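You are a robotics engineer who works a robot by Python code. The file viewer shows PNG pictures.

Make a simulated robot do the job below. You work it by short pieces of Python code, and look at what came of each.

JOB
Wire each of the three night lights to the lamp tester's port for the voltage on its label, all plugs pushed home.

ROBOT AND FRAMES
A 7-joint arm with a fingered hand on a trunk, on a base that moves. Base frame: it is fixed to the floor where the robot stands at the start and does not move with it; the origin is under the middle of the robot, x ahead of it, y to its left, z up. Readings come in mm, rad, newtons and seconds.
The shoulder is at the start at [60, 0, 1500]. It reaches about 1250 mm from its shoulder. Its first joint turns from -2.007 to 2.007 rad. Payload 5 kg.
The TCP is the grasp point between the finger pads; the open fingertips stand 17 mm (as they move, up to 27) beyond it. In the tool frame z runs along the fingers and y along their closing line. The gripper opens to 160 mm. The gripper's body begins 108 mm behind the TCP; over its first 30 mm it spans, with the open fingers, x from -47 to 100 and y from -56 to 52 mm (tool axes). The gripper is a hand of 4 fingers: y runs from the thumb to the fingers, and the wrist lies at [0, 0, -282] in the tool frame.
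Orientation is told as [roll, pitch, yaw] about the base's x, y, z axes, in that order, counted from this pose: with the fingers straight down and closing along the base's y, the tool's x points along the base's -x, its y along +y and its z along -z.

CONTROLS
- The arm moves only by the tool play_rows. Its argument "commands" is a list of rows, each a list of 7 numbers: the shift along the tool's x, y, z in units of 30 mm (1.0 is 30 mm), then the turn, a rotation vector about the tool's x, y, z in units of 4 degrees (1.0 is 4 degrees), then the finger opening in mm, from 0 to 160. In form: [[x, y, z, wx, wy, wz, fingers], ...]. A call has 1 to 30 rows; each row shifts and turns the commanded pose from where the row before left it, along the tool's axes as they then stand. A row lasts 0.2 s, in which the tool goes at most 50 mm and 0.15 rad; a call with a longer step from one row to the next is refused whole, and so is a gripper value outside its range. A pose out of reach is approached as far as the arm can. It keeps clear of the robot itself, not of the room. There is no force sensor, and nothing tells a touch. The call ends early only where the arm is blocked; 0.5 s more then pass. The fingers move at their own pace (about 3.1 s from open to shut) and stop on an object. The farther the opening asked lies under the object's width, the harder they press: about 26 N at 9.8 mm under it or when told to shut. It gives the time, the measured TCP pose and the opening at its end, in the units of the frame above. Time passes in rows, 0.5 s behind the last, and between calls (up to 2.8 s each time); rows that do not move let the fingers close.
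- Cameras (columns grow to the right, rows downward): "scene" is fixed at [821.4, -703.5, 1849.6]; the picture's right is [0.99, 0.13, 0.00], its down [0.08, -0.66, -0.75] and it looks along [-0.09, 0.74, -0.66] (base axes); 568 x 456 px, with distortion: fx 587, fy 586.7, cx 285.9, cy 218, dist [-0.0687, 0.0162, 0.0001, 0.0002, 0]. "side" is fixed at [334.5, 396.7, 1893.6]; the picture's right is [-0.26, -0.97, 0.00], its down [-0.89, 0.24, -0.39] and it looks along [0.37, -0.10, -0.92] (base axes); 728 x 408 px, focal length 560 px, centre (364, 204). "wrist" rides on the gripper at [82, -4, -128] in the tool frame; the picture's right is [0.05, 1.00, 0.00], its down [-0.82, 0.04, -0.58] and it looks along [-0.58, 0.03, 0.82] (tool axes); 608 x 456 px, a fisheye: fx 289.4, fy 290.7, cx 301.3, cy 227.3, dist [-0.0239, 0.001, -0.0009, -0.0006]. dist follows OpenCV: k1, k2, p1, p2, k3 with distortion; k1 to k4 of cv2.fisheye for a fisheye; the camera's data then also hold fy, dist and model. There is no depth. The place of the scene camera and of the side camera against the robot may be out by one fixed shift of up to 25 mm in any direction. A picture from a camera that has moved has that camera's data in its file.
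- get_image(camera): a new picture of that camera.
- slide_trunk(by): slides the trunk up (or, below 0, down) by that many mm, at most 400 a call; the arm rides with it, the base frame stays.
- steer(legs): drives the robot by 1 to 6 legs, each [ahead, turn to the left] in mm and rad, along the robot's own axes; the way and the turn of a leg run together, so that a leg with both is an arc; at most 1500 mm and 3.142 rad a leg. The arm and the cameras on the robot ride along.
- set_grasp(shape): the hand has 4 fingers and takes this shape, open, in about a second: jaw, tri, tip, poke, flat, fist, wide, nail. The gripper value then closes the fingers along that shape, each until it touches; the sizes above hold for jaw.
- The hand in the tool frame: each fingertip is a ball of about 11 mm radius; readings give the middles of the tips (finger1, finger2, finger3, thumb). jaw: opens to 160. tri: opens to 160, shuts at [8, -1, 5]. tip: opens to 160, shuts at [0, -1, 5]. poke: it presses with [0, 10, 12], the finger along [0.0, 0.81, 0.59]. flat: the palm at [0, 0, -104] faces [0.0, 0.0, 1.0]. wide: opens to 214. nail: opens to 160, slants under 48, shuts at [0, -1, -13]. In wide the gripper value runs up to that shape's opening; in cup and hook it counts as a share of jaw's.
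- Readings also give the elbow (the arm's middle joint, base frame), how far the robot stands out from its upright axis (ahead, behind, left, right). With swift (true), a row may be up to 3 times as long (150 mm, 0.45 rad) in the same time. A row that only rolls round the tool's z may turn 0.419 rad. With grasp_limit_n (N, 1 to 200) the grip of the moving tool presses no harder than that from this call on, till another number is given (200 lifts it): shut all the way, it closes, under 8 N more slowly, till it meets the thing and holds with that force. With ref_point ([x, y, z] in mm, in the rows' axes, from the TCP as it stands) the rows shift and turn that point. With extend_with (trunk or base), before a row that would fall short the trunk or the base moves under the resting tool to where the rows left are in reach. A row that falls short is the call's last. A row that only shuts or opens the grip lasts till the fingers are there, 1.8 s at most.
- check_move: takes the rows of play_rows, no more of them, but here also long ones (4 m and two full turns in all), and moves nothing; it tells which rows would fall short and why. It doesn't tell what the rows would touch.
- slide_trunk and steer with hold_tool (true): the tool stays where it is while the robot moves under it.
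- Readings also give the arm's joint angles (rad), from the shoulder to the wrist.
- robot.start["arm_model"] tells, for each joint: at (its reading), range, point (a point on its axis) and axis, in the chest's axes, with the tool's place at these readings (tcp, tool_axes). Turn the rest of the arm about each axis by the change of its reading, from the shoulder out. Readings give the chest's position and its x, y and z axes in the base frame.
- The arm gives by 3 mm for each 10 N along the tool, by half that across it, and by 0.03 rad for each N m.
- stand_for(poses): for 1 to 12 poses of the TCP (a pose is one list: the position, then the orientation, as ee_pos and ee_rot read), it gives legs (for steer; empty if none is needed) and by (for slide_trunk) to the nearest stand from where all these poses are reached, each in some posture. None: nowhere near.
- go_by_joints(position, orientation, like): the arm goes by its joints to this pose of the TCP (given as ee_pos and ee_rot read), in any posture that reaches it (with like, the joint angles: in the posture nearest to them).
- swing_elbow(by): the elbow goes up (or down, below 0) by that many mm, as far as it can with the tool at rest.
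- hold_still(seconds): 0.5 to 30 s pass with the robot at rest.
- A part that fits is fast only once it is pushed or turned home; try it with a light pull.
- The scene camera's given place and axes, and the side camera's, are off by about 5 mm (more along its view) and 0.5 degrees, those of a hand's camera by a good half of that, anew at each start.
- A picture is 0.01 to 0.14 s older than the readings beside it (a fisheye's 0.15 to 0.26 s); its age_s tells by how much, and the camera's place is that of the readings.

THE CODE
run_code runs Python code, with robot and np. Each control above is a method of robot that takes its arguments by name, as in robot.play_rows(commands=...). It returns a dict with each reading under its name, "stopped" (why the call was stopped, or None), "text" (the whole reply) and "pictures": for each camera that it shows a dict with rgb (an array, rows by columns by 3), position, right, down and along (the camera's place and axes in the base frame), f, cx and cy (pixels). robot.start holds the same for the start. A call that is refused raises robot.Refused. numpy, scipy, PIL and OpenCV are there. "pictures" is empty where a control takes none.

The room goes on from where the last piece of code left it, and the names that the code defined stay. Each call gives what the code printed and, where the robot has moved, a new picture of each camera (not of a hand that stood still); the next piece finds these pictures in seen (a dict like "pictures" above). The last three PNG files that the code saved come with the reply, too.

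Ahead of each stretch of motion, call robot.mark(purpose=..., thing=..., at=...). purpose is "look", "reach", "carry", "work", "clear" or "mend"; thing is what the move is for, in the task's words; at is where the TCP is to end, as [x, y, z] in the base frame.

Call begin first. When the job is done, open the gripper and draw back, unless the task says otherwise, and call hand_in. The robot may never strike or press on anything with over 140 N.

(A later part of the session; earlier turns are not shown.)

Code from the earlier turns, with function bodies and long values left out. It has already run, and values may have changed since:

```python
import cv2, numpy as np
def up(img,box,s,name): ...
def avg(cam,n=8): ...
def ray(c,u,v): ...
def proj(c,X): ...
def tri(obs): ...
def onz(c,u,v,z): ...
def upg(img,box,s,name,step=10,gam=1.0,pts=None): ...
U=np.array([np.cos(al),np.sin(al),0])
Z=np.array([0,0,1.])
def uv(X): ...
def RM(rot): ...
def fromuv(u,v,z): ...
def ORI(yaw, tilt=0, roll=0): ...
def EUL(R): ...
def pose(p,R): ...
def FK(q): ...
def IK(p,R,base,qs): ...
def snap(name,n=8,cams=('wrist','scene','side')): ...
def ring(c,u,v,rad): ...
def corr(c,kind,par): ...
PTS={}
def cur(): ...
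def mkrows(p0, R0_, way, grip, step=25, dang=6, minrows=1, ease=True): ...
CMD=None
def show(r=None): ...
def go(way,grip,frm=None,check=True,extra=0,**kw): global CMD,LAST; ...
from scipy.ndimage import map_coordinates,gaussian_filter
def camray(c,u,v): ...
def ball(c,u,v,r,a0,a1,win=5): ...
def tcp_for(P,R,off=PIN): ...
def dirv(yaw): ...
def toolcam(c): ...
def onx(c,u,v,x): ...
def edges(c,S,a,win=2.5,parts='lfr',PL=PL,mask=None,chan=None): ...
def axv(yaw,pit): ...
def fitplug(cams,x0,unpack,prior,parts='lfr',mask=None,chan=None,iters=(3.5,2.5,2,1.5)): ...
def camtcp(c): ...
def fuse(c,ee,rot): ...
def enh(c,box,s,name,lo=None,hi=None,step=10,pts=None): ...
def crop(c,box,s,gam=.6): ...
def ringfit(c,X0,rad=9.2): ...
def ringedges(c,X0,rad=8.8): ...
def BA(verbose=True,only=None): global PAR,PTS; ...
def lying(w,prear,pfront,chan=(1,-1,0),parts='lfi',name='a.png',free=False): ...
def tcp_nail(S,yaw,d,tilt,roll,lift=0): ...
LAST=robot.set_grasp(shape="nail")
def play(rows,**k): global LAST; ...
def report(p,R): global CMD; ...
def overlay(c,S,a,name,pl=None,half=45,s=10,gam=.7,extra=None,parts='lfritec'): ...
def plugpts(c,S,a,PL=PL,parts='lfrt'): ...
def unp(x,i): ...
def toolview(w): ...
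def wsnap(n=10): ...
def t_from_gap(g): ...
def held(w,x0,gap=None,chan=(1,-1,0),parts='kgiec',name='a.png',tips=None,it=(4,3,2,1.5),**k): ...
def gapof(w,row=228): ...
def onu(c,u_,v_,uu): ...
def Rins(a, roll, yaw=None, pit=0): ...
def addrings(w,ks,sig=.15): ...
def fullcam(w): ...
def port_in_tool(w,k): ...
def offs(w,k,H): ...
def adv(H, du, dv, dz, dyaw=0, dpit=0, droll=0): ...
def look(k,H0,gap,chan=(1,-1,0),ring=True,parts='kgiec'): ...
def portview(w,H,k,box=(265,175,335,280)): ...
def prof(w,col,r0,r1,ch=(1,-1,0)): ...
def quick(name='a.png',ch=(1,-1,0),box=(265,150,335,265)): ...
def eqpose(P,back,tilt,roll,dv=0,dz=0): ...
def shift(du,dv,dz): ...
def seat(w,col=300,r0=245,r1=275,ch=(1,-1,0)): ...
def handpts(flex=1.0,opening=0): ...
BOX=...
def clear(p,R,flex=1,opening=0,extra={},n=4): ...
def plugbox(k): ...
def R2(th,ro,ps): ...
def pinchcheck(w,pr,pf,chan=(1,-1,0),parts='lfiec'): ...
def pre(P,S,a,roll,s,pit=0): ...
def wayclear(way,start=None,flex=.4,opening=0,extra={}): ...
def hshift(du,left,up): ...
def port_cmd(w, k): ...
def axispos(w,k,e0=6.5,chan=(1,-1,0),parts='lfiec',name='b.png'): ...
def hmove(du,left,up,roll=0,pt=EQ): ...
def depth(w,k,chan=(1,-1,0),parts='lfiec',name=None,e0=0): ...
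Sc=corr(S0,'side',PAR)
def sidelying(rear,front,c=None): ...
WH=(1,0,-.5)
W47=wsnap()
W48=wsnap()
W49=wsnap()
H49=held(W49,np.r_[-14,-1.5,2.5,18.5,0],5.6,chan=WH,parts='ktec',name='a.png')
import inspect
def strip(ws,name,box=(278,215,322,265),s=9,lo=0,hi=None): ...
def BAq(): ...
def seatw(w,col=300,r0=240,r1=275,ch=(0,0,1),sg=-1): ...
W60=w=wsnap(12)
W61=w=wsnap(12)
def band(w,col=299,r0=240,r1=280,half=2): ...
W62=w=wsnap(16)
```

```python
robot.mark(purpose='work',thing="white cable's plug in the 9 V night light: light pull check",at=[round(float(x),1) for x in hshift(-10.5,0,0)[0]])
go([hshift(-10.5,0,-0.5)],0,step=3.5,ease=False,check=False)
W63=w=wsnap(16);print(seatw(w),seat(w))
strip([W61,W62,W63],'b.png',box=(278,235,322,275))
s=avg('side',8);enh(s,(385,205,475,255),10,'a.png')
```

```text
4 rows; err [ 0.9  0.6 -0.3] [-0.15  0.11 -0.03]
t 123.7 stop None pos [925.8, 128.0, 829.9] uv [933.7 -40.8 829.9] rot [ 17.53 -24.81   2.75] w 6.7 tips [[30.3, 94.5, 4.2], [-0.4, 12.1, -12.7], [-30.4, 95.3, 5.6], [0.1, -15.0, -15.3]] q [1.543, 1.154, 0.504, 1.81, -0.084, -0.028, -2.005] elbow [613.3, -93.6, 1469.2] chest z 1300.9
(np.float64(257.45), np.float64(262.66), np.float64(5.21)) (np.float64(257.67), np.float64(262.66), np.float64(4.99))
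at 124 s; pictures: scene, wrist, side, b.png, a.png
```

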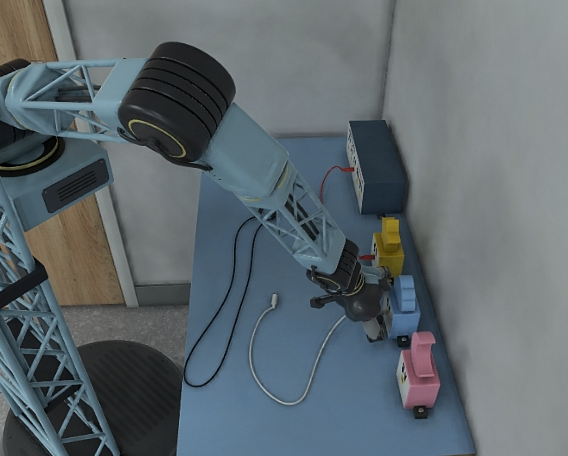

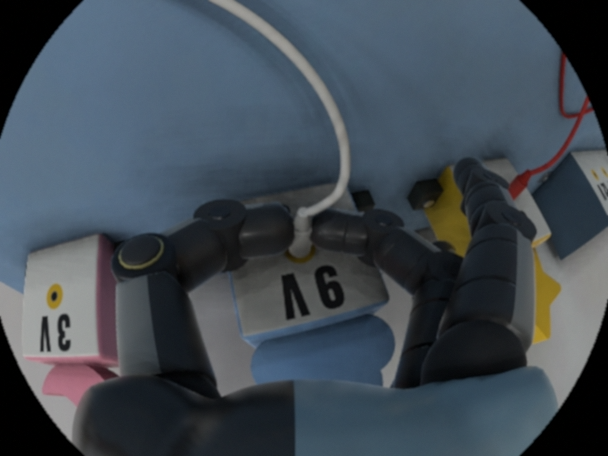

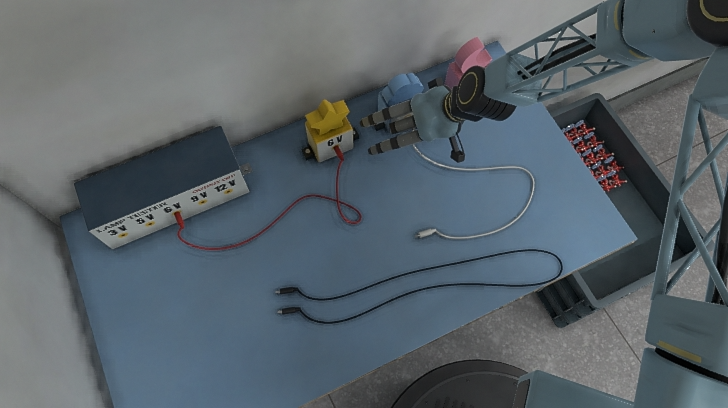

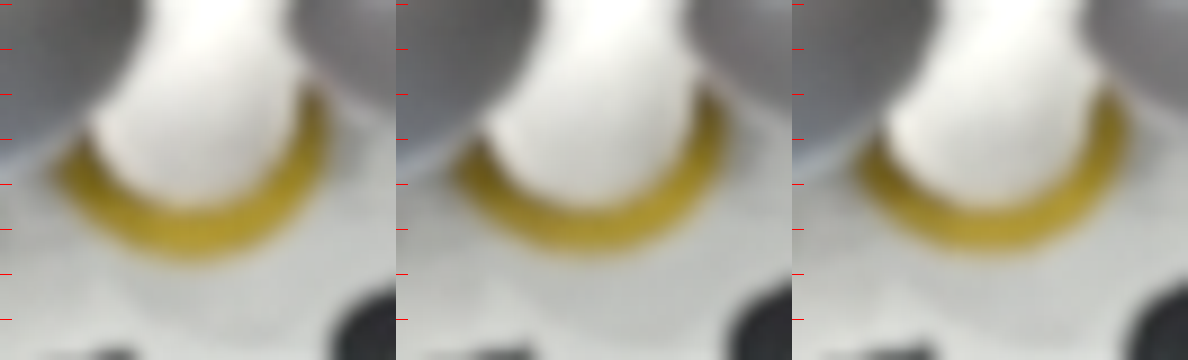

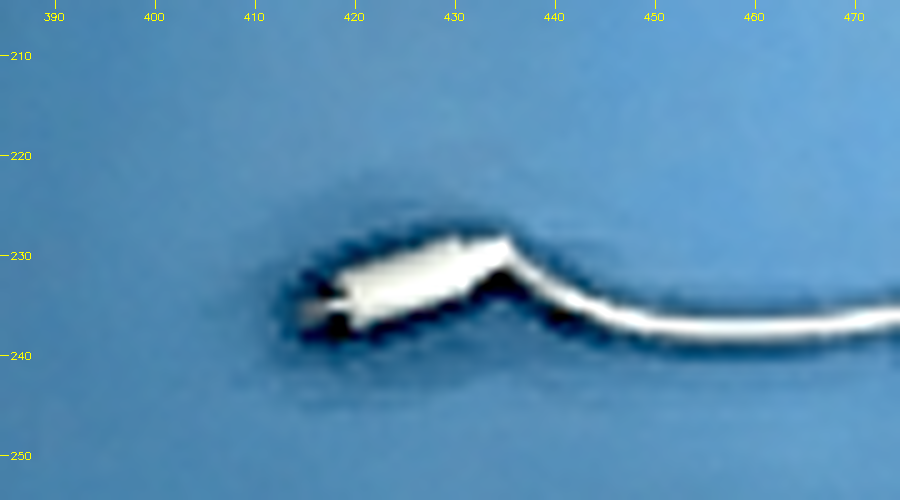

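```python
S2,y2,L2=sidelying((431.0,231.0),(419.2,234.7));print(S2,y2,L2,uv(S2))
S2=S2+dirv(y2)*1.5
hov=tcp_nail(S2,y2,22,26,7,34)
p1=hshift(-1,0,24)
p2=(p1[0]-U*45+Z*30,p1[1])
way=[p1,p2,(hov[0]+Z*35+U*20,ORI(y2-8,26,8)),hov]
rows=mkrows(*CMD,way,24,step=30,dang=7.5)
print(len(rows),robot.check_move(commands=rows)['text'])
report(*hov)
```

```text
[689.03324964 174.87828845 803.9       ] 93.07881366864096 25.863316375394955 [709.3  48.  803.9]
17 every row is in reach
fingertips at the last pose, as now bent (base frame): [[592.0, 130.0, 832.0], [676.0, 154.0, 850.0], [592.0, 185.0, 857.0], [704.0, 155.0, 849.0]]
err [237.5 -32.   -7.1] [  5.89   7.69 -82.57]
t 123.7 stop None pos [925.8, 128.0, 829.9] uv [933.7 -40.8 829.9] rot [ 17.53 -24.81   2.75] w 6.7 tips [[30.3, 94.5, 4.2], [-0.4, 12.1, -12.7], [-30.4, 95.3, 5.6], [0.1, -15.0, -15.3]] q [1.543, 1.154, 0.504, 1.81, -0.084, -0.028, -2.005] elbow [613.3, -93.6, 1469.2] chest z 1300.9
at 124 s; pictures: scene, wrist, side
```

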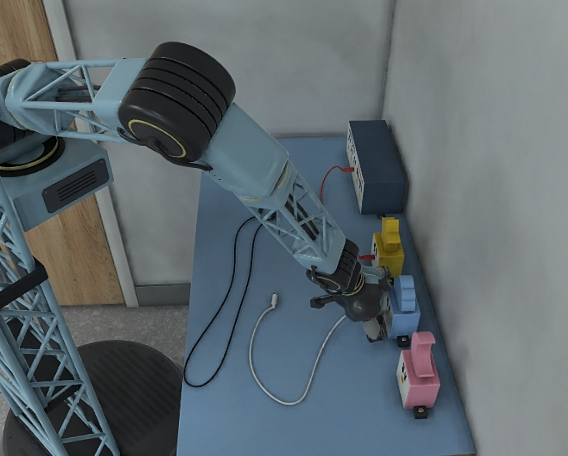

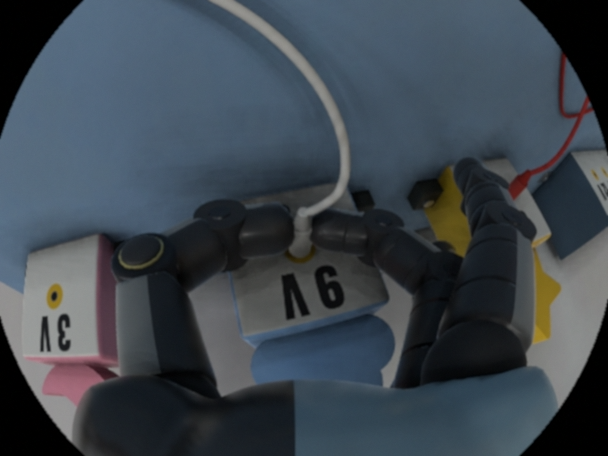

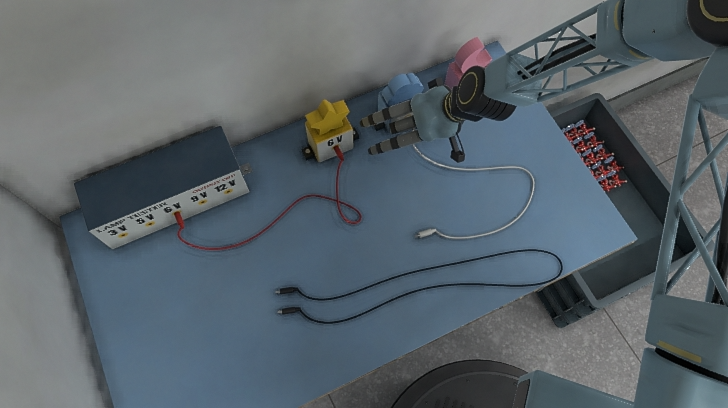

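```python
R_=p1[1];l=R_[:,1]-(R_[:,1]@U)*U;l/=np.linalg.norm(l);u_=np.cross(U,l)
CMD=(p1[0]+U-24*u_,R_);print(CMD[0].round(1))
print(wayclear(way,flex=0,opening=24,extra={**plugbox('L6')}))
robot.mark(purpose='clear',thing="white cable's plug in the 9 V night light",at=[round(float(x),1) for x in p1[0]])
play([[0,0,0,0,0,0,24]])
go([p1],24,step=12,check=False)
W64=w=wsnap(12);enh(w,(255,150,345,285),7,'a.png');print(seat(w,r0=215,r1=245))
```

```text
[924.9 127.4 830.2]
[(4.5, 'f3', 'L6top'), (10.5, 'f3', 'L6top'), (48.2, 'f3', 'L6top'), (36.0, 'th', 'table')]
3 rows; err [-1.   0.9  0.2] [-0.37  0.21 -0.19]
t 126.5 stop None pos [924.1, 121.6, 853.4] uv [930.9 -46.8 853.4] rot [ 17.3  -24.69   2.69] w 24.2 tips [[30.3, 124.7, -15.5], [-0.5, 22.9, -11.0], [-30.0, 125.1, -15.0], [-0.1, -24.7, -13.1]] q [1.562, 1.112, 0.515, 1.834, -0.087, -0.009, -1.995] elbow [605.1, -98.2, 1489.8] chest z 1300.9
(np.float64(226.11), np.float64(230.86), np.float64(4.75))
at 127 s; pictures: scene, wrist, side, a.png
```

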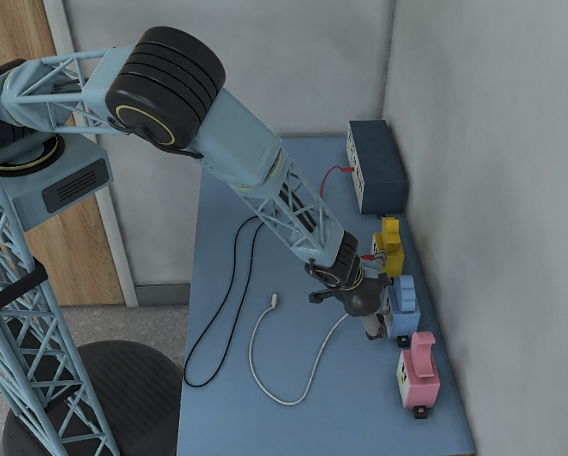

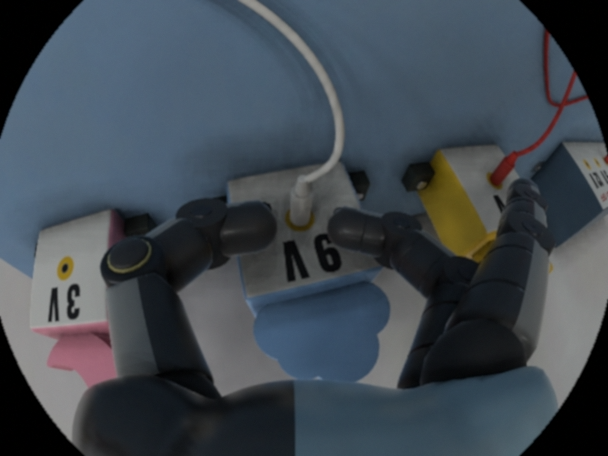

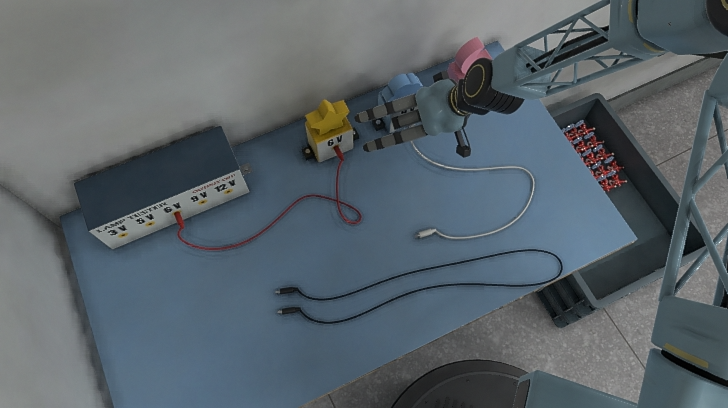

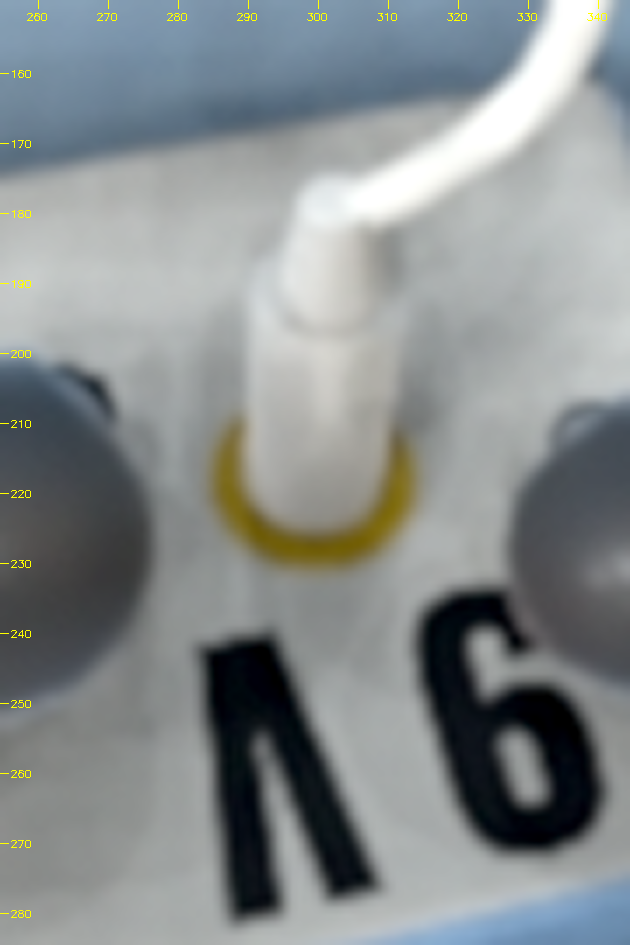

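```python
robot.mark(purpose='reach',thing="white cable's other plug",at=[round(float(x),1) for x in tcp_nail(S2,y2,22.5,26,7.5)[0]])
go(way[1:],22,step=32,dang=7.5,check=False)
W65=w=wsnap(10);enh(w,(255,130,345,265),7,'b.png')
print(LAST['joint angles'],LAST["joints allow a turn about the tool's z of"])
```

```text
15 rows; err [-3.5  3.3 -0.7] [-0.24  0.01  0.17]
t 130.1 stop None pos [684.8, 163.3, 836.3] uv [703.   37.3 836.3] rot [  7.79 -25.55  89.84] w 21.5 tips [[30.3, 124.7, -15.5], [0.6, 21.9, -11.9], [-30.0, 125.1, -15.0], [0.7, -24.2, -13.4]] q [1.772, 1.182, 0.695, 2.059, -0.71, 0.436, -2.841] elbow [558.3, -179.8, 1457.6] chest z 1300.3
[1.772, 1.182, 0.695, 2.059, -0.71, 0.436, -2.841] [6.283, -0.175]
at 130 s; pictures: scene, wrist, side, b.png
```

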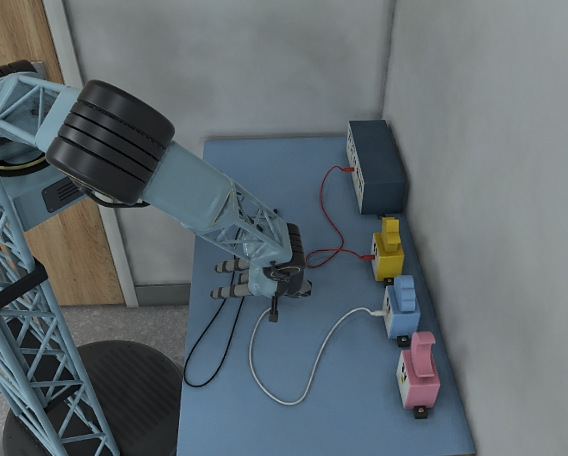

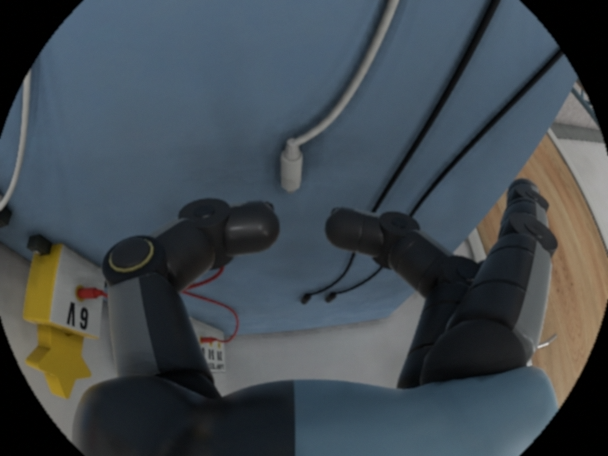

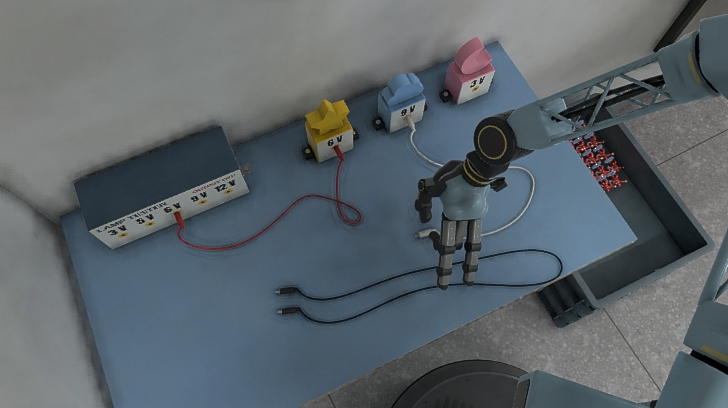

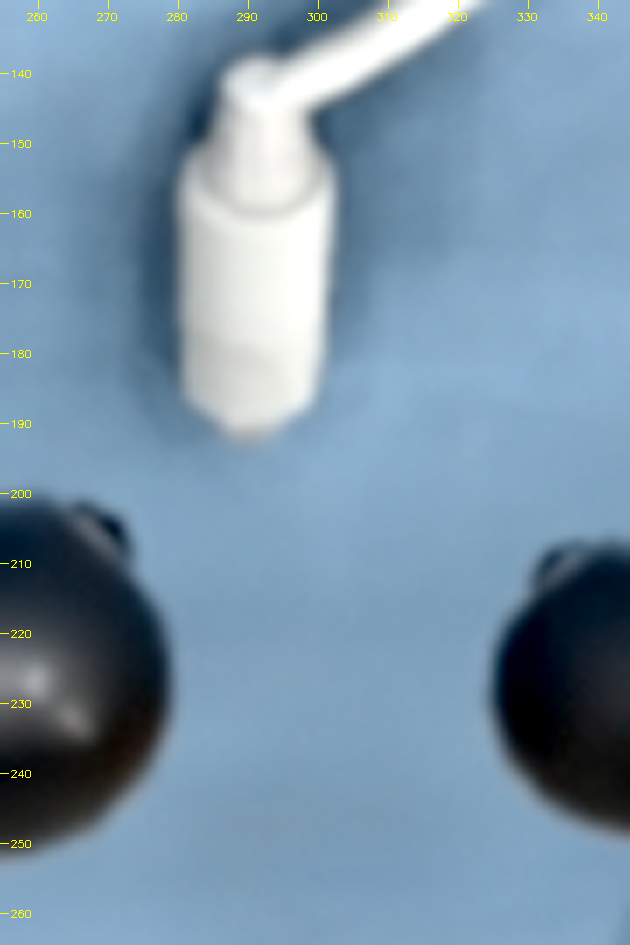

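```python
Sx,yx=lying(w,(292,152),(290,184),chan=WH,parts='lfec',name='a.png')
print(w['tcp'],LAST['ee_pos'],CMD[0])
t=tcp_nail(Sx,yx,22.5,26,7.5);print(t[0],t[0]-w['tcp'])
```

```text
shoulder [687.55 178.91  92.55   6.19  27.02] sd [0.1  0.14 0.29 0.04 0.15] rms 0.58 uv [708.5  52.2 803.9]
[685.281223   163.03815358 836.65922085] [684.8, 163.3, 836.3] [688.31074631 160.016857   836.96788687]
[686.76203982 162.0605439  803.11139607] [  1.48081683  -0.97760967 -33.54782478]
at 130 s; pictures: a.png
```

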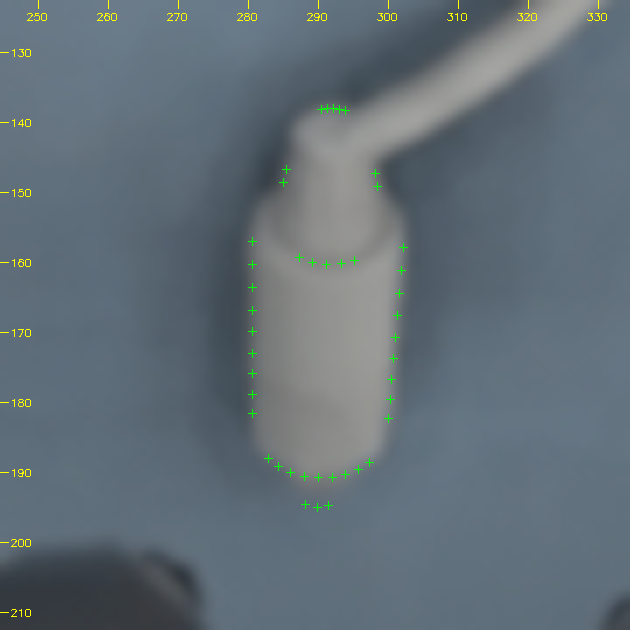

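```python
tg=t[0]+0.75*(CMD[0]-w['tcp'])*[1,1,0]+Z*(-0.6)
print(tg)
go([(tg+Z*12,t[1]),(tg,t[1])],21,step=8,check=False)
W66=w=wsnap(10);enh(w,(255,165,345,275),7,'a.png')
pinchcheck(w,(302,205),(300,236),chan=WH,parts='lfec')
```

```text
[689.03418231 159.79457147 802.51139607]
5 rows; err [-1.6  1.3  1.2] [-0.27 -0.07 -0.14]
t 131.5 stop None pos [687.4, 161.1, 803.7] uv [705.2  34.7 803.7] rot [  8.25 -25.5   88.81] w 21.4 tips [[30.3, 124.7, -15.5], [0.1, 21.7, -11.6], [-30.0, 125.1, -15.0], [-0.5, -23.5, -14.1]] q [1.749, 1.236, 0.66, 2.019, -0.728, 0.414, -2.836] elbow [566.9, -178.4, 1432.7] chest z 1300.3
shoulder [687.59 179.98  92.48   6.28  27.34] sd [0.09 0.21 0.26 0.05 0.24] rms 0.77 uv [708.8  53.3 803.9]
d 23.9 lat 0.8 ball z 815.8 yaw 92.5
at 132 s; pictures: scene, wrist, side, a.png, b.png
```

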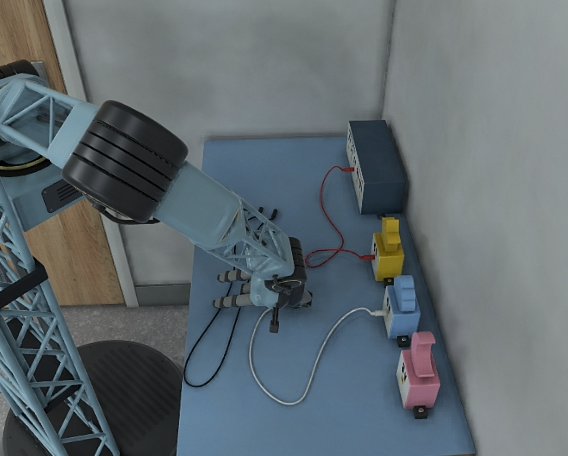

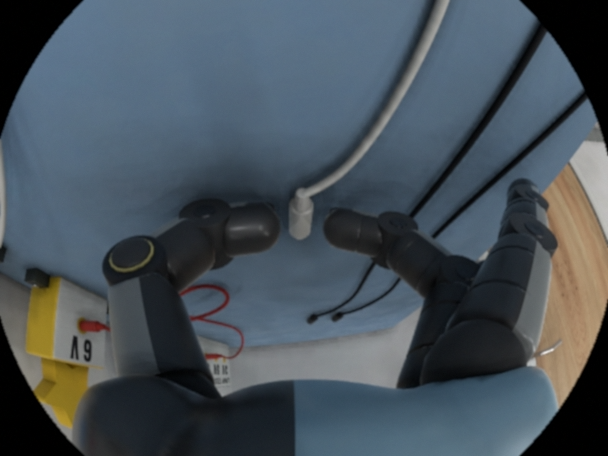

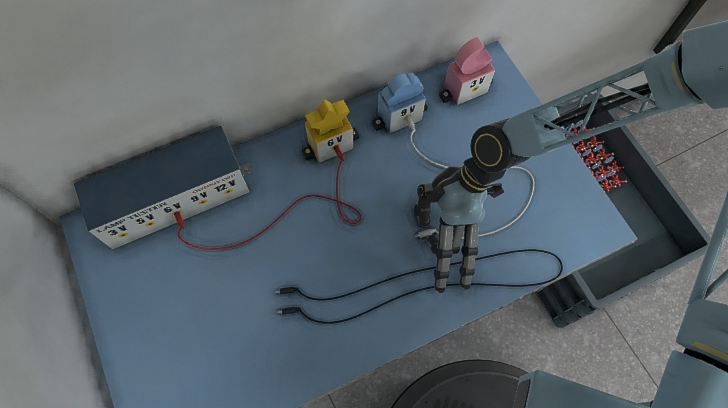

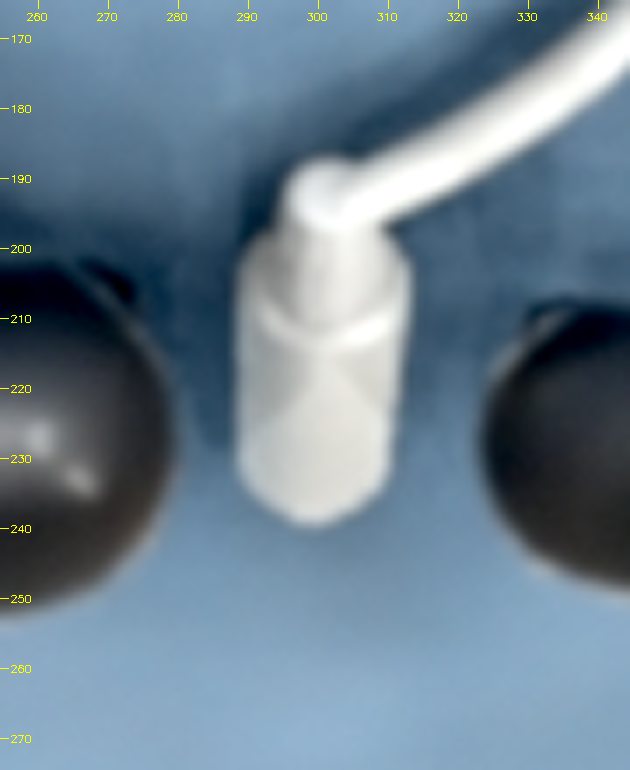

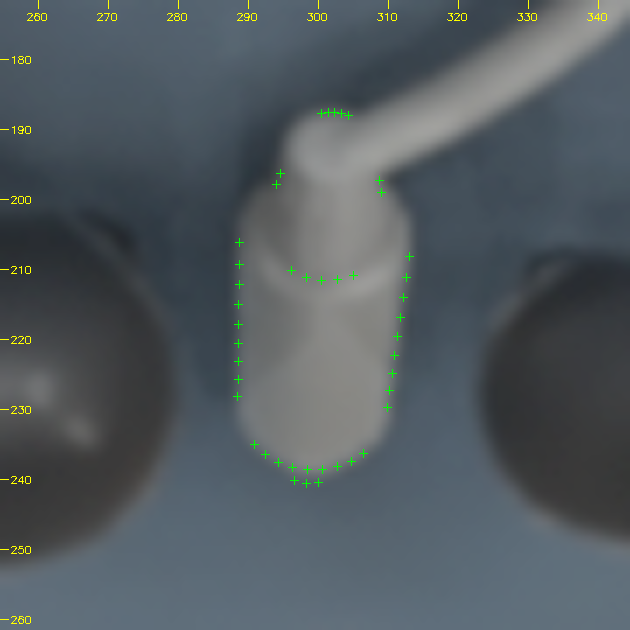

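```python
for n in (46,47,48,66):
    w_=globals()['W%d'%n];print(n,w_['tcp'].round(1),w_['tips'][1],w_['tips'][3])
strip([W47,W48,W66],'b.png',box=(262,175,340,250),s=5)
```

```text
46 [729.  161.1 836.5] [0.4, 22.8, -11.8] [-0.4, -23.7, -14.1]
47 [728.6 163.1 803.9] [-0.1, 21.0, -12.2] [-0.1, -23.2, -15.0]
48 [727.8 164.  803.2] [-0.2, 12.0, -10.1] [-0.4, -15.5, -13.1]
66 [687.9 161.4 804.2] [0.1, 21.7, -11.6] [-0.5, -23.5, -14.1]
at 132 s; pictures: b.png
```

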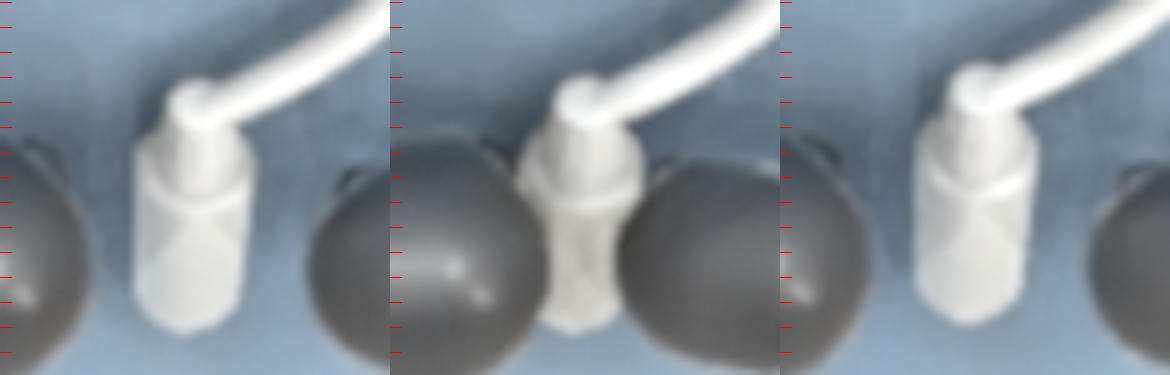

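```python
go([(CMD[0]-Z*1.4,CMD[1])],21,step=2,check=False)
W67=w=wsnap(8)
print('rear',prof(w,301,180,196,WH),'front',prof(w,299,232,248,WH))
strip([W47,W66,W67],'b.png',box=(262,175,340,250),s=5)
```

```text
1 rows; err [-1.7  1.7  2.3] [-0.27 -0.17 -0.02]
t 132.1 stop None pos [687.3, 161.5, 803.4] uv [705.1  35.1 803.4] rot [  8.14 -25.5   88.98] w 21.5 tips [[30.3, 124.7, -15.5], [0.1, 21.7, -11.6], [-30.0, 125.1, -15.0], [-0.1, -23.6, -14.6]] q [1.747, 1.236, 0.658, 2.019, -0.73, 0.412, -2.838] elbow [566.9, -178.4, 1432.7] chest z 1300.3
rear 188.8 front 240.01
at 132 s; pictures: scene, wrist, side, b.png
```

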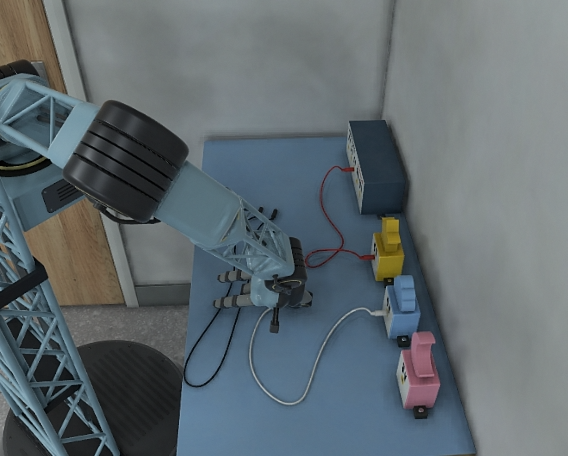

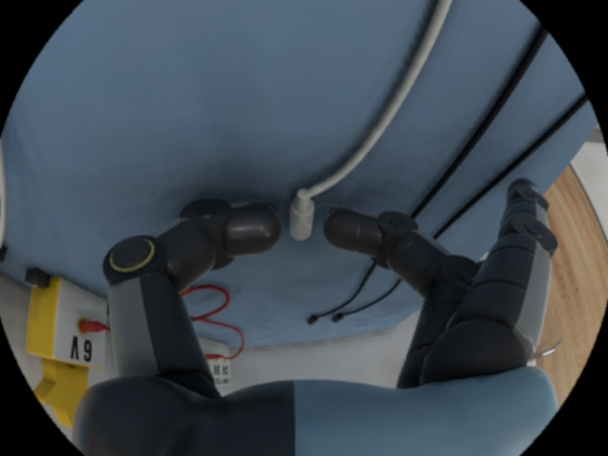

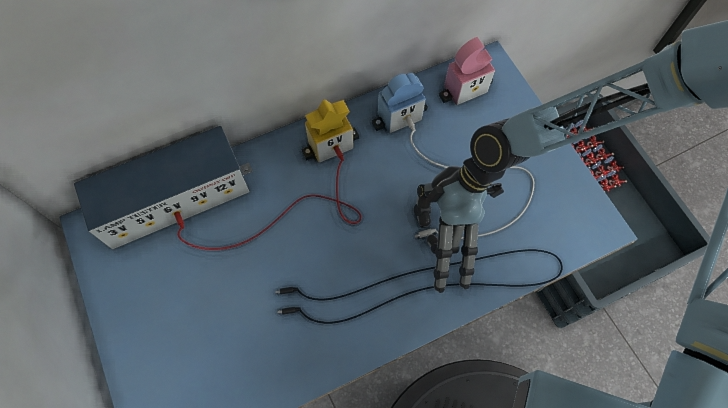

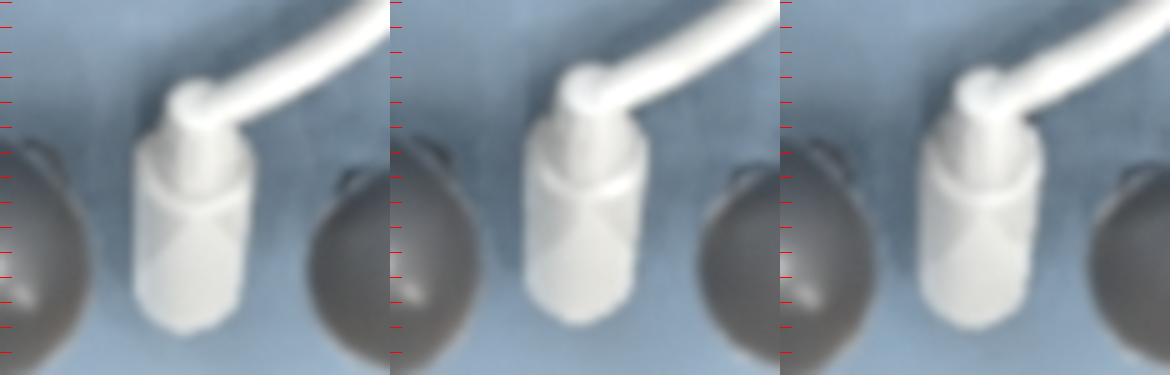

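```python
go([(CMD[0]+dirv(yx)*0.5,CMD[1])],0,minrows=3,check=False,grasp_limit_n=5)
W68=w=wsnap(8)
strip([W48,W67,W68],'b.png',box=(262,175,340,250),s=5)
```

```text
3 rows; err [-1.9  1.4  1.1] [-0.42  0.55 -0.01]
t 134.1 stop None pos [687.1, 161.7, 802.2] uv [705.   35.4 802.2] rot [  8.94 -25.32  88.64] w 5.3 tips [[29.6, 115.5, -6.4], [0.4, 12.0, -11.9], [-29.9, 106.3, -0.6], [-0.7, -17.5, -14.3]] q [1.745, 1.237, 0.658, 2.012, -0.726, 0.426, -2.834] elbow [569.6, -174.3, 1431.6] chest z 1300.3
at 134 s; pictures: scene, wrist, side, b.png
```

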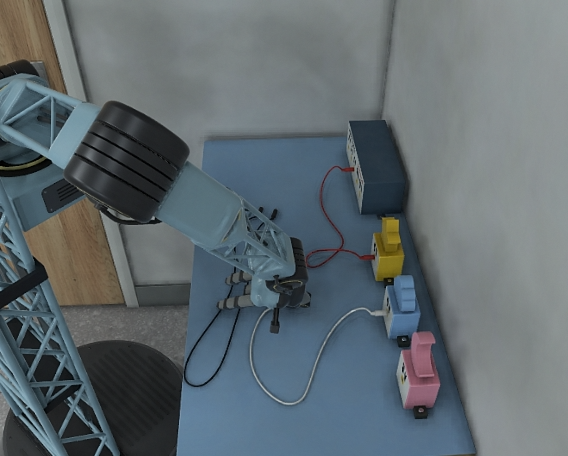

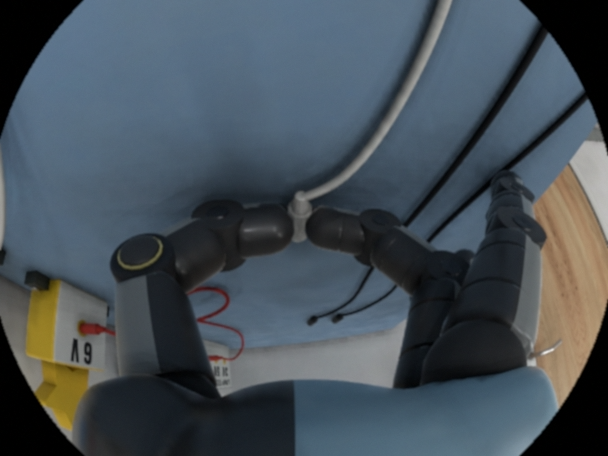

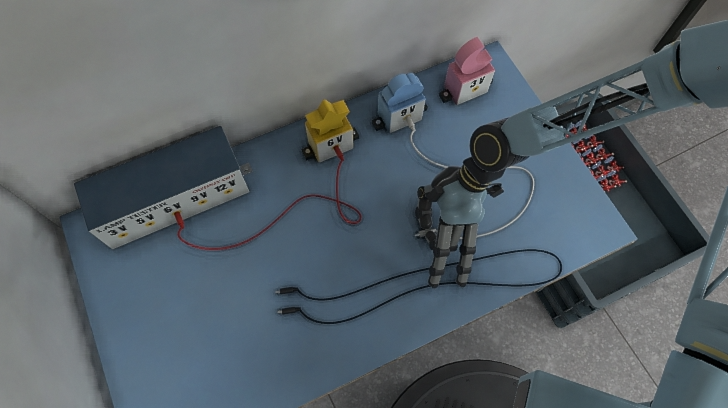

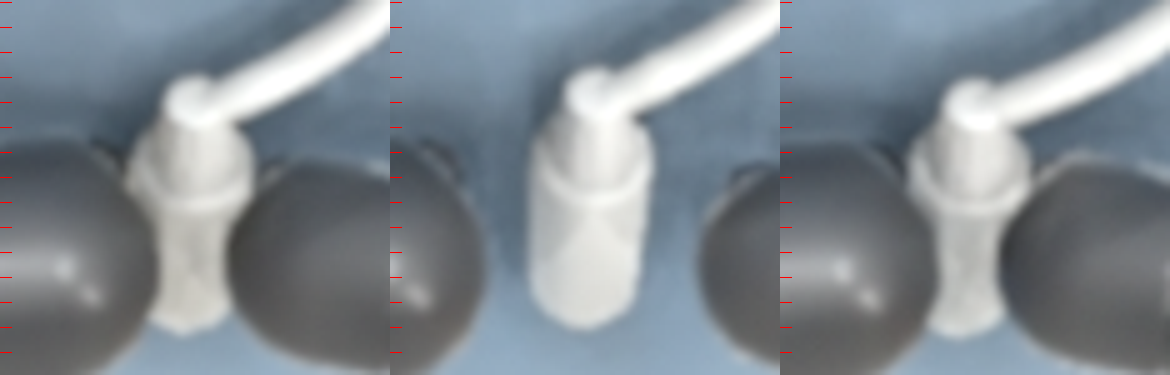

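```python
robot.mark(purpose='carry',thing="white cable's other plug to the tester's 9 V port",at=[round(float(x),1) for x in PTS['T9']-U*25])
go([(CMD[0]+Z*40,CMD[1])],0,step=8,ease=False,check=False)
W69=w=wsnap(10)
strip([W49,W68,W69],'b.png',box=(262,170,340,255),s=5)
H69=held(w,H49[0],5,WH,'ktec',name='a.png')
print(H49[0])
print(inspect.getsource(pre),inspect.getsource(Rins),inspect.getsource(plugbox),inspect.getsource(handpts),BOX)
```

```text
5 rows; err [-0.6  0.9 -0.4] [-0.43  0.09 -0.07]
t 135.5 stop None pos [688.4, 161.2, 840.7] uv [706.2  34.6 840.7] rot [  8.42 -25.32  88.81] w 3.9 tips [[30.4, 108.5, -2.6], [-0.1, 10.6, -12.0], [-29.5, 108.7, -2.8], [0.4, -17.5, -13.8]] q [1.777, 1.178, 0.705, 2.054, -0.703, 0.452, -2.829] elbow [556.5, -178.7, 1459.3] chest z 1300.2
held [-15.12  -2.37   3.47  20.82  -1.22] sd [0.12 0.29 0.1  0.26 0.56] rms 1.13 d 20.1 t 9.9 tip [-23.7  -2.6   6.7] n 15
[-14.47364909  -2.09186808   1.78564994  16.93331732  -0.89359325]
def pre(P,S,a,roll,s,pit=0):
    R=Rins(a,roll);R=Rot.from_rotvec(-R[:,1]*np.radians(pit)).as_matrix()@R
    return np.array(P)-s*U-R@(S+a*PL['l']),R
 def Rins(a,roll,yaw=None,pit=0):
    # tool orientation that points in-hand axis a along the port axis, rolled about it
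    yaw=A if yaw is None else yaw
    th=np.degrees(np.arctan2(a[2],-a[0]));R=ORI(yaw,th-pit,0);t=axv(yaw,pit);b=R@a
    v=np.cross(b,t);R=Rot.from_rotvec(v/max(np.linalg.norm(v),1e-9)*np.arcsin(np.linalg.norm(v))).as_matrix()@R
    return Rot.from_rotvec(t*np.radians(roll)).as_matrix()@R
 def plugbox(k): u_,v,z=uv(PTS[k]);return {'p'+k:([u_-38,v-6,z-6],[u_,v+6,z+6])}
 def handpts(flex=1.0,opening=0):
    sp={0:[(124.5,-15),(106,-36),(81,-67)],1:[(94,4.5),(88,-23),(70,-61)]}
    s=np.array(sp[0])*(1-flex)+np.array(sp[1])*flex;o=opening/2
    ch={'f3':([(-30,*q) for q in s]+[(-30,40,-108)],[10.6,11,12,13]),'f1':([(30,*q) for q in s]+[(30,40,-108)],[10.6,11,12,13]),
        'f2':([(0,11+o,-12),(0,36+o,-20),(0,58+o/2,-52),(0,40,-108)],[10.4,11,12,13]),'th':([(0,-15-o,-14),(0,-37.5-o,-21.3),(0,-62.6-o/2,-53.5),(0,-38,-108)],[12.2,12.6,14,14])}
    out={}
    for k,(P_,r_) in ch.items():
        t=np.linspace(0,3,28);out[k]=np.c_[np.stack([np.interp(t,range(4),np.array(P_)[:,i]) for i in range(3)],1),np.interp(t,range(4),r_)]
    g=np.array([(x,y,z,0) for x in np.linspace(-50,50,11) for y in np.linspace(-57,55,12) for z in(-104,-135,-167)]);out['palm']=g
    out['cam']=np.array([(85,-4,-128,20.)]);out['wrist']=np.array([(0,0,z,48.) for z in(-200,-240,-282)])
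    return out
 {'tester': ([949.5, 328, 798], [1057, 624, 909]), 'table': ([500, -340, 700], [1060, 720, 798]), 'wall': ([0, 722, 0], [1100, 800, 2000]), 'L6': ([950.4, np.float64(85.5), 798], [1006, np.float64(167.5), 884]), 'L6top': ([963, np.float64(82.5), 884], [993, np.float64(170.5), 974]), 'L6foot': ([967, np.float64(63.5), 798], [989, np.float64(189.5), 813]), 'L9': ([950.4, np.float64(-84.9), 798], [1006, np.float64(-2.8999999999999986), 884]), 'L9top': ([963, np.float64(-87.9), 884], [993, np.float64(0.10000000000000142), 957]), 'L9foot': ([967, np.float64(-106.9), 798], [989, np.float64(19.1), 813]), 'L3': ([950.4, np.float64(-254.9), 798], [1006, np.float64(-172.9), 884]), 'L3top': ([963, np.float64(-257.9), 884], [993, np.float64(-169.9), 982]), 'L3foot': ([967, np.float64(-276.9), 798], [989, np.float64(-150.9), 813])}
at 135 s; pictures: scene, wrist, side, b.png, a.png
```

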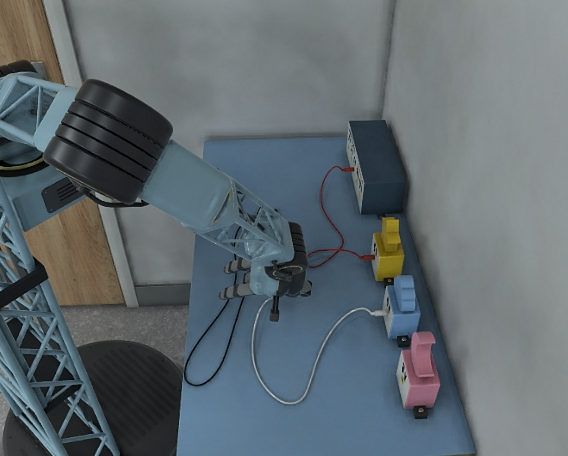

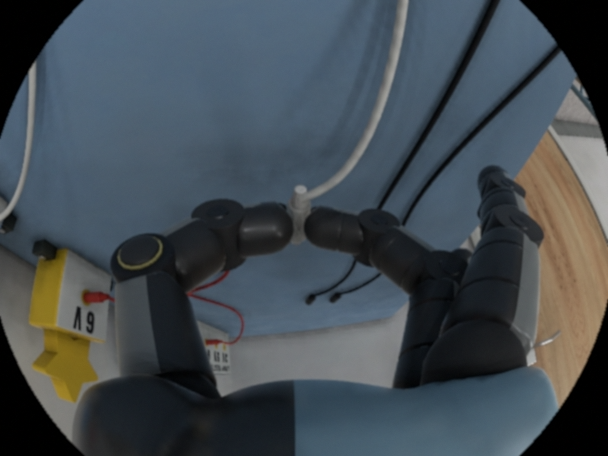

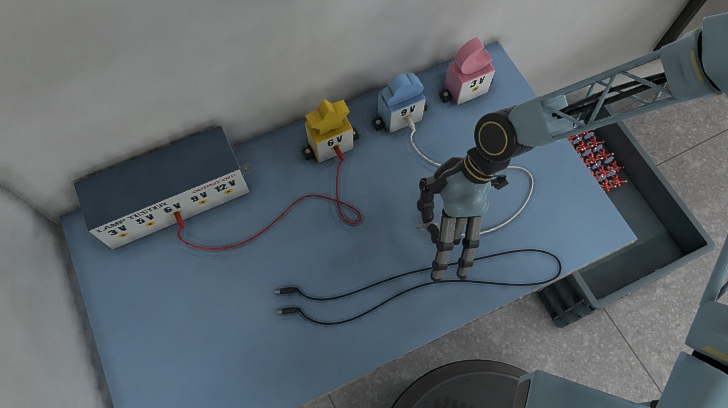

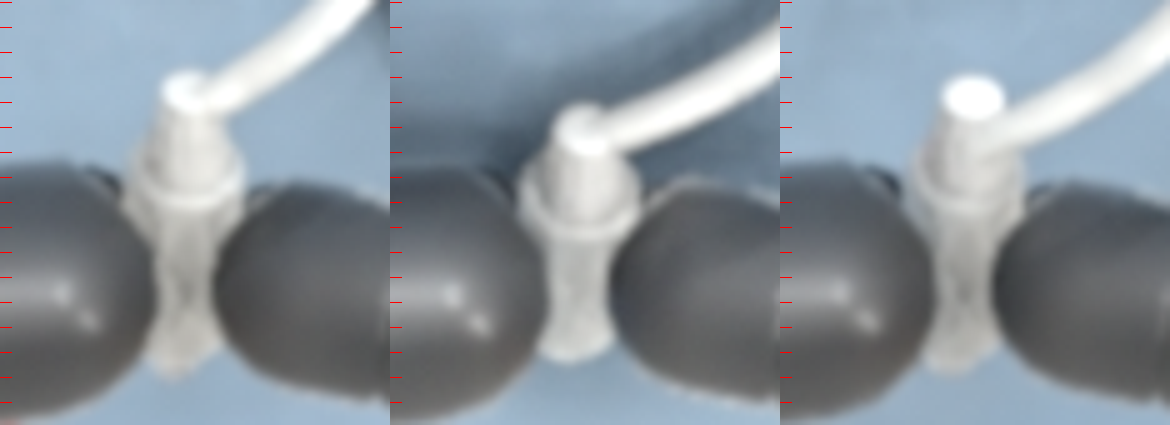

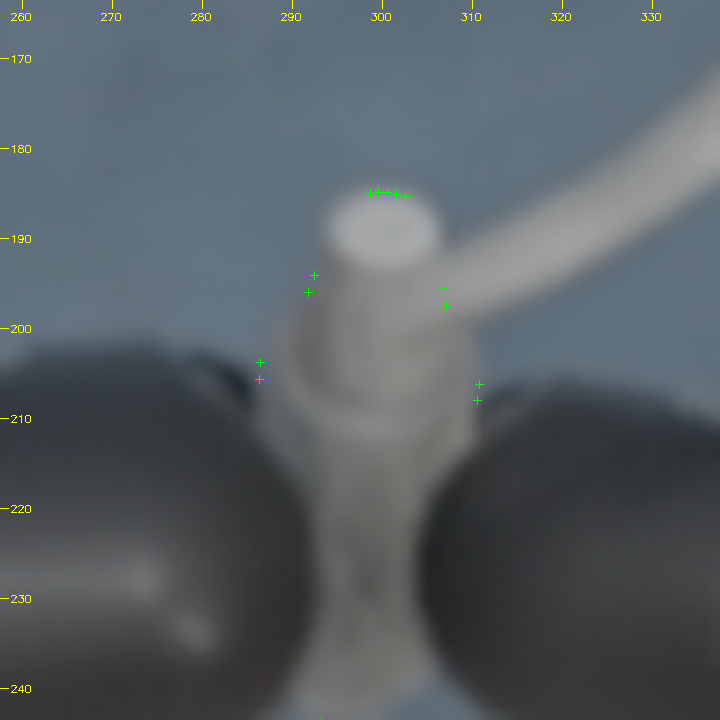

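```python
w=wsnap(10);enh(w,(255,165,345,275),7,'a.png')
x,S,a=H69
a2=np.array([-np.cos(np.radians(19.5)),-0.012,np.sin(np.radians(19.5))]);a2/=np.linalg.norm(a2)
ex={**plugbox('T6'),**plugbox('L6')}
for roll in (50,53,55,58):
    print(roll,'pre',clear(*pre(PTS['T9'],S,a2,roll,22),.4,0,ex),'\n   in',clear(*pre(PTS['T9'],S,a2,roll,-3),1,0,ex))
tgt=pre(PTS['T9'],S,a2,55,22)
way=[(fromuv(740,150,875),ORI(70,24,18)),(fromuv(820,350,880),ORI(25,21,45)),(tgt[0]-U*25+Z*10,tgt[1]),tgt]
print(wayclear(way,extra=ex))
rows=mkrows(*CMD,way,0,step=28,dang=6);print(len(rows),robot.check_move(commands=rows)['text'])
for p_ in [(181,225),(180,238),(190,246),(215,249),(240,244),(265,230),(290,205)]: print(uv(onz(Sc,*p_,800)))
```

```text
50 pre [(15.4, 'th', 'table'), (27.3, 'f3', 'tester'), (33.8, 'palm', 'tester'), (38.5, 'th', 'tester')] 
   in [(-0.6, 'f3', 'tester'), (9.1, 'palm', 'tester'), (13.5, 'th', 'tester'), (15.0, 'f2', 'tester')]
53 pre [(11.4, 'th', 'table'), (29.9, 'f3', 'tester'), (33.8, 'palm', 'tester'), (38.5, 'th', 'tester')] 
   in [(2.4, 'f3', 'tester'), (8.8, 'palm', 'tester'), (11.4, 'th', 'table'), (13.5, 'th', 'tester')]
55 pre [(8.8, 'th', 'table'), (31.6, 'f3', 'tester'), (33.8, 'palm', 'tester'), (38.5, 'th', 'tester')] 
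   in [(4.3, 'f3', 'tester'), (8.8, 'th', 'table'), (9.0, 'palm', 'tester'), (13.5, 'th', 'tester')]
58 pre [(4.9, 'th', 'table'), (33.9, 'f3', 'tester'), (33.9, 'palm', 'tester'), (38.5, 'th', 'tester')] 
   in [(4.9, 'th', 'table'), (6.9, 'f3', 'tester'), (8.9, 'palm', 'tester'), (13.5, 'th', 'tester')]
[(40.5, 'f1', 'table'), (56.9, 'th', 'table'), (18.8, 'th', 'table'), (8.8, 'th', 'table')]
21 every row is in reach
fingertips at the last pose, as now bent (base frame): [[769.0, 642.0, 928.0], [808.0, 576.0, 859.0], [828.0, 636.0, 940.0], [811.0, 559.0, 837.0]]
[940.9 481.4 800. ]
[914.5 492.2 800. ]
[889.3 479.4 800. ]
[861.4 435.7 800. ]
[849.6 386.2 800. ]
[856.1 329.  800. ]
[885.6 261.  800. ]
at 135 s; pictures: scene, wrist, side, a.png
```

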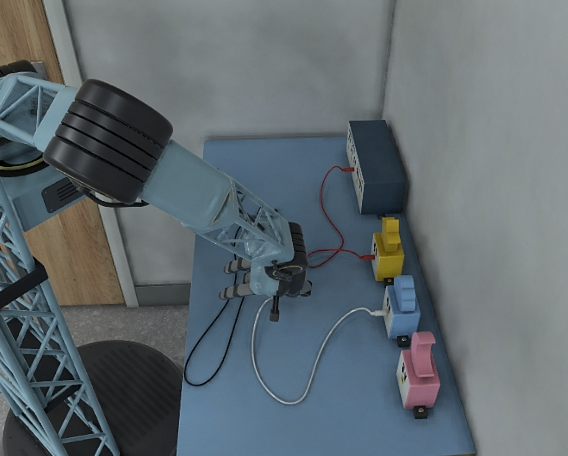

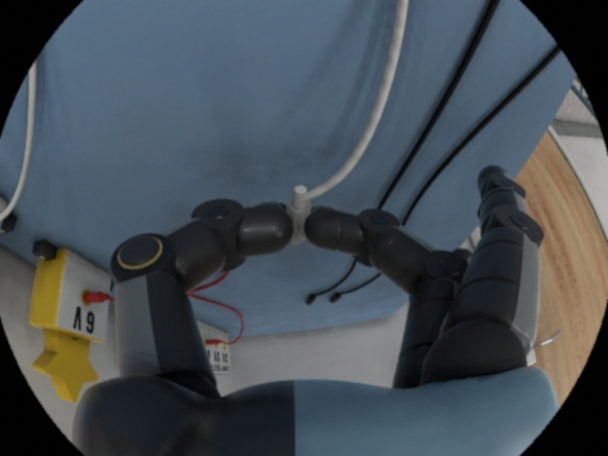

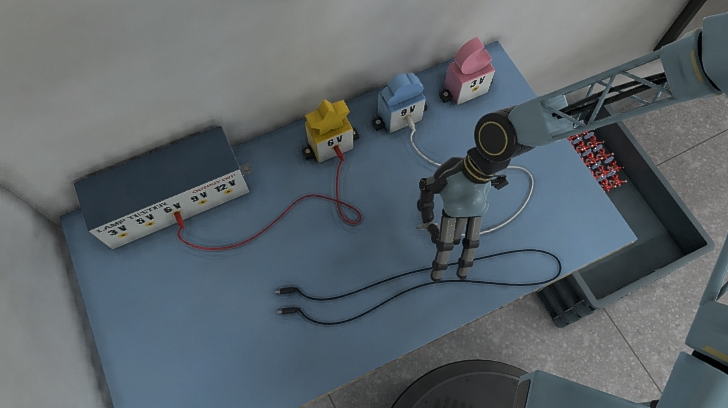

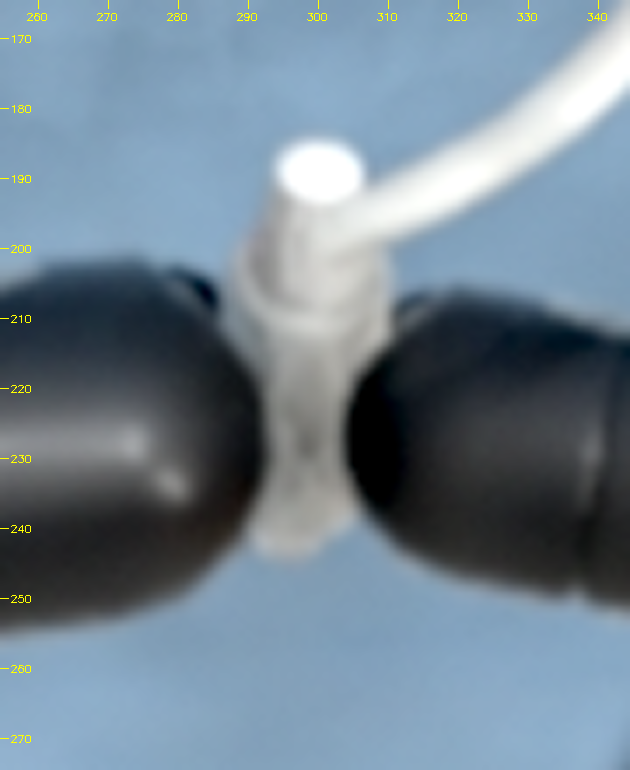

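```python
robot.mark(purpose='carry',thing="white cable's other plug to the tester's 9 V port",at=[round(float(x),1) for x in tgt[0]])
go(way,0,step=26,dang=5.5,check=False,extra=1)
W70=w=wsnap(12);enh(w,(255,165,345,295),7,'b.png')
addrings(w,['T9','T12']);BAq()
H70=held(w,H69[0],5,(1,0,0),'ktec',name='a.png')
offs(w,'T9',H70)
```

```text
23 rows; err [-1.2 -0.5 -0.8] [-0.2  -0.21  0.02]
t 140.4 stop None pos [811.1, 578.4, 842.5] uv [902.  422.9 842.5] rot [ 56.55 -11.8   -5.39] w 3.0 tips [[30.4, 108.5, -2.6], [-0.2, 10.6, -10.9], [-30.3, 107.7, -2.4], [0.4, -17.5, -13.8]] q [1.401, 1.63, 0.976, 1.798, -0.098, -0.094, -1.874] elbow [672.7, -29.5, 1248.6] chest z 1300.2
T9 [295.76 259.58] [ 0.68 -0.02  8.81]
T12 [241.38 321.9 ] [0.43 0.04 8.83]
held [-18.41  -5.18   4.91  19.86  -6.94] sd [0.35 0.59 0.31 0.93 1.15] rms 0.5 d 23.3 t 9.9 tip [-27.   -6.3   8. ] n 12
port - tip (u,v,z): [18.58  2.32  4.58]  plug yaw err -3.3 pitch -5.2
at 140 s; pictures: scene, wrist, side, b.png, a.png
```

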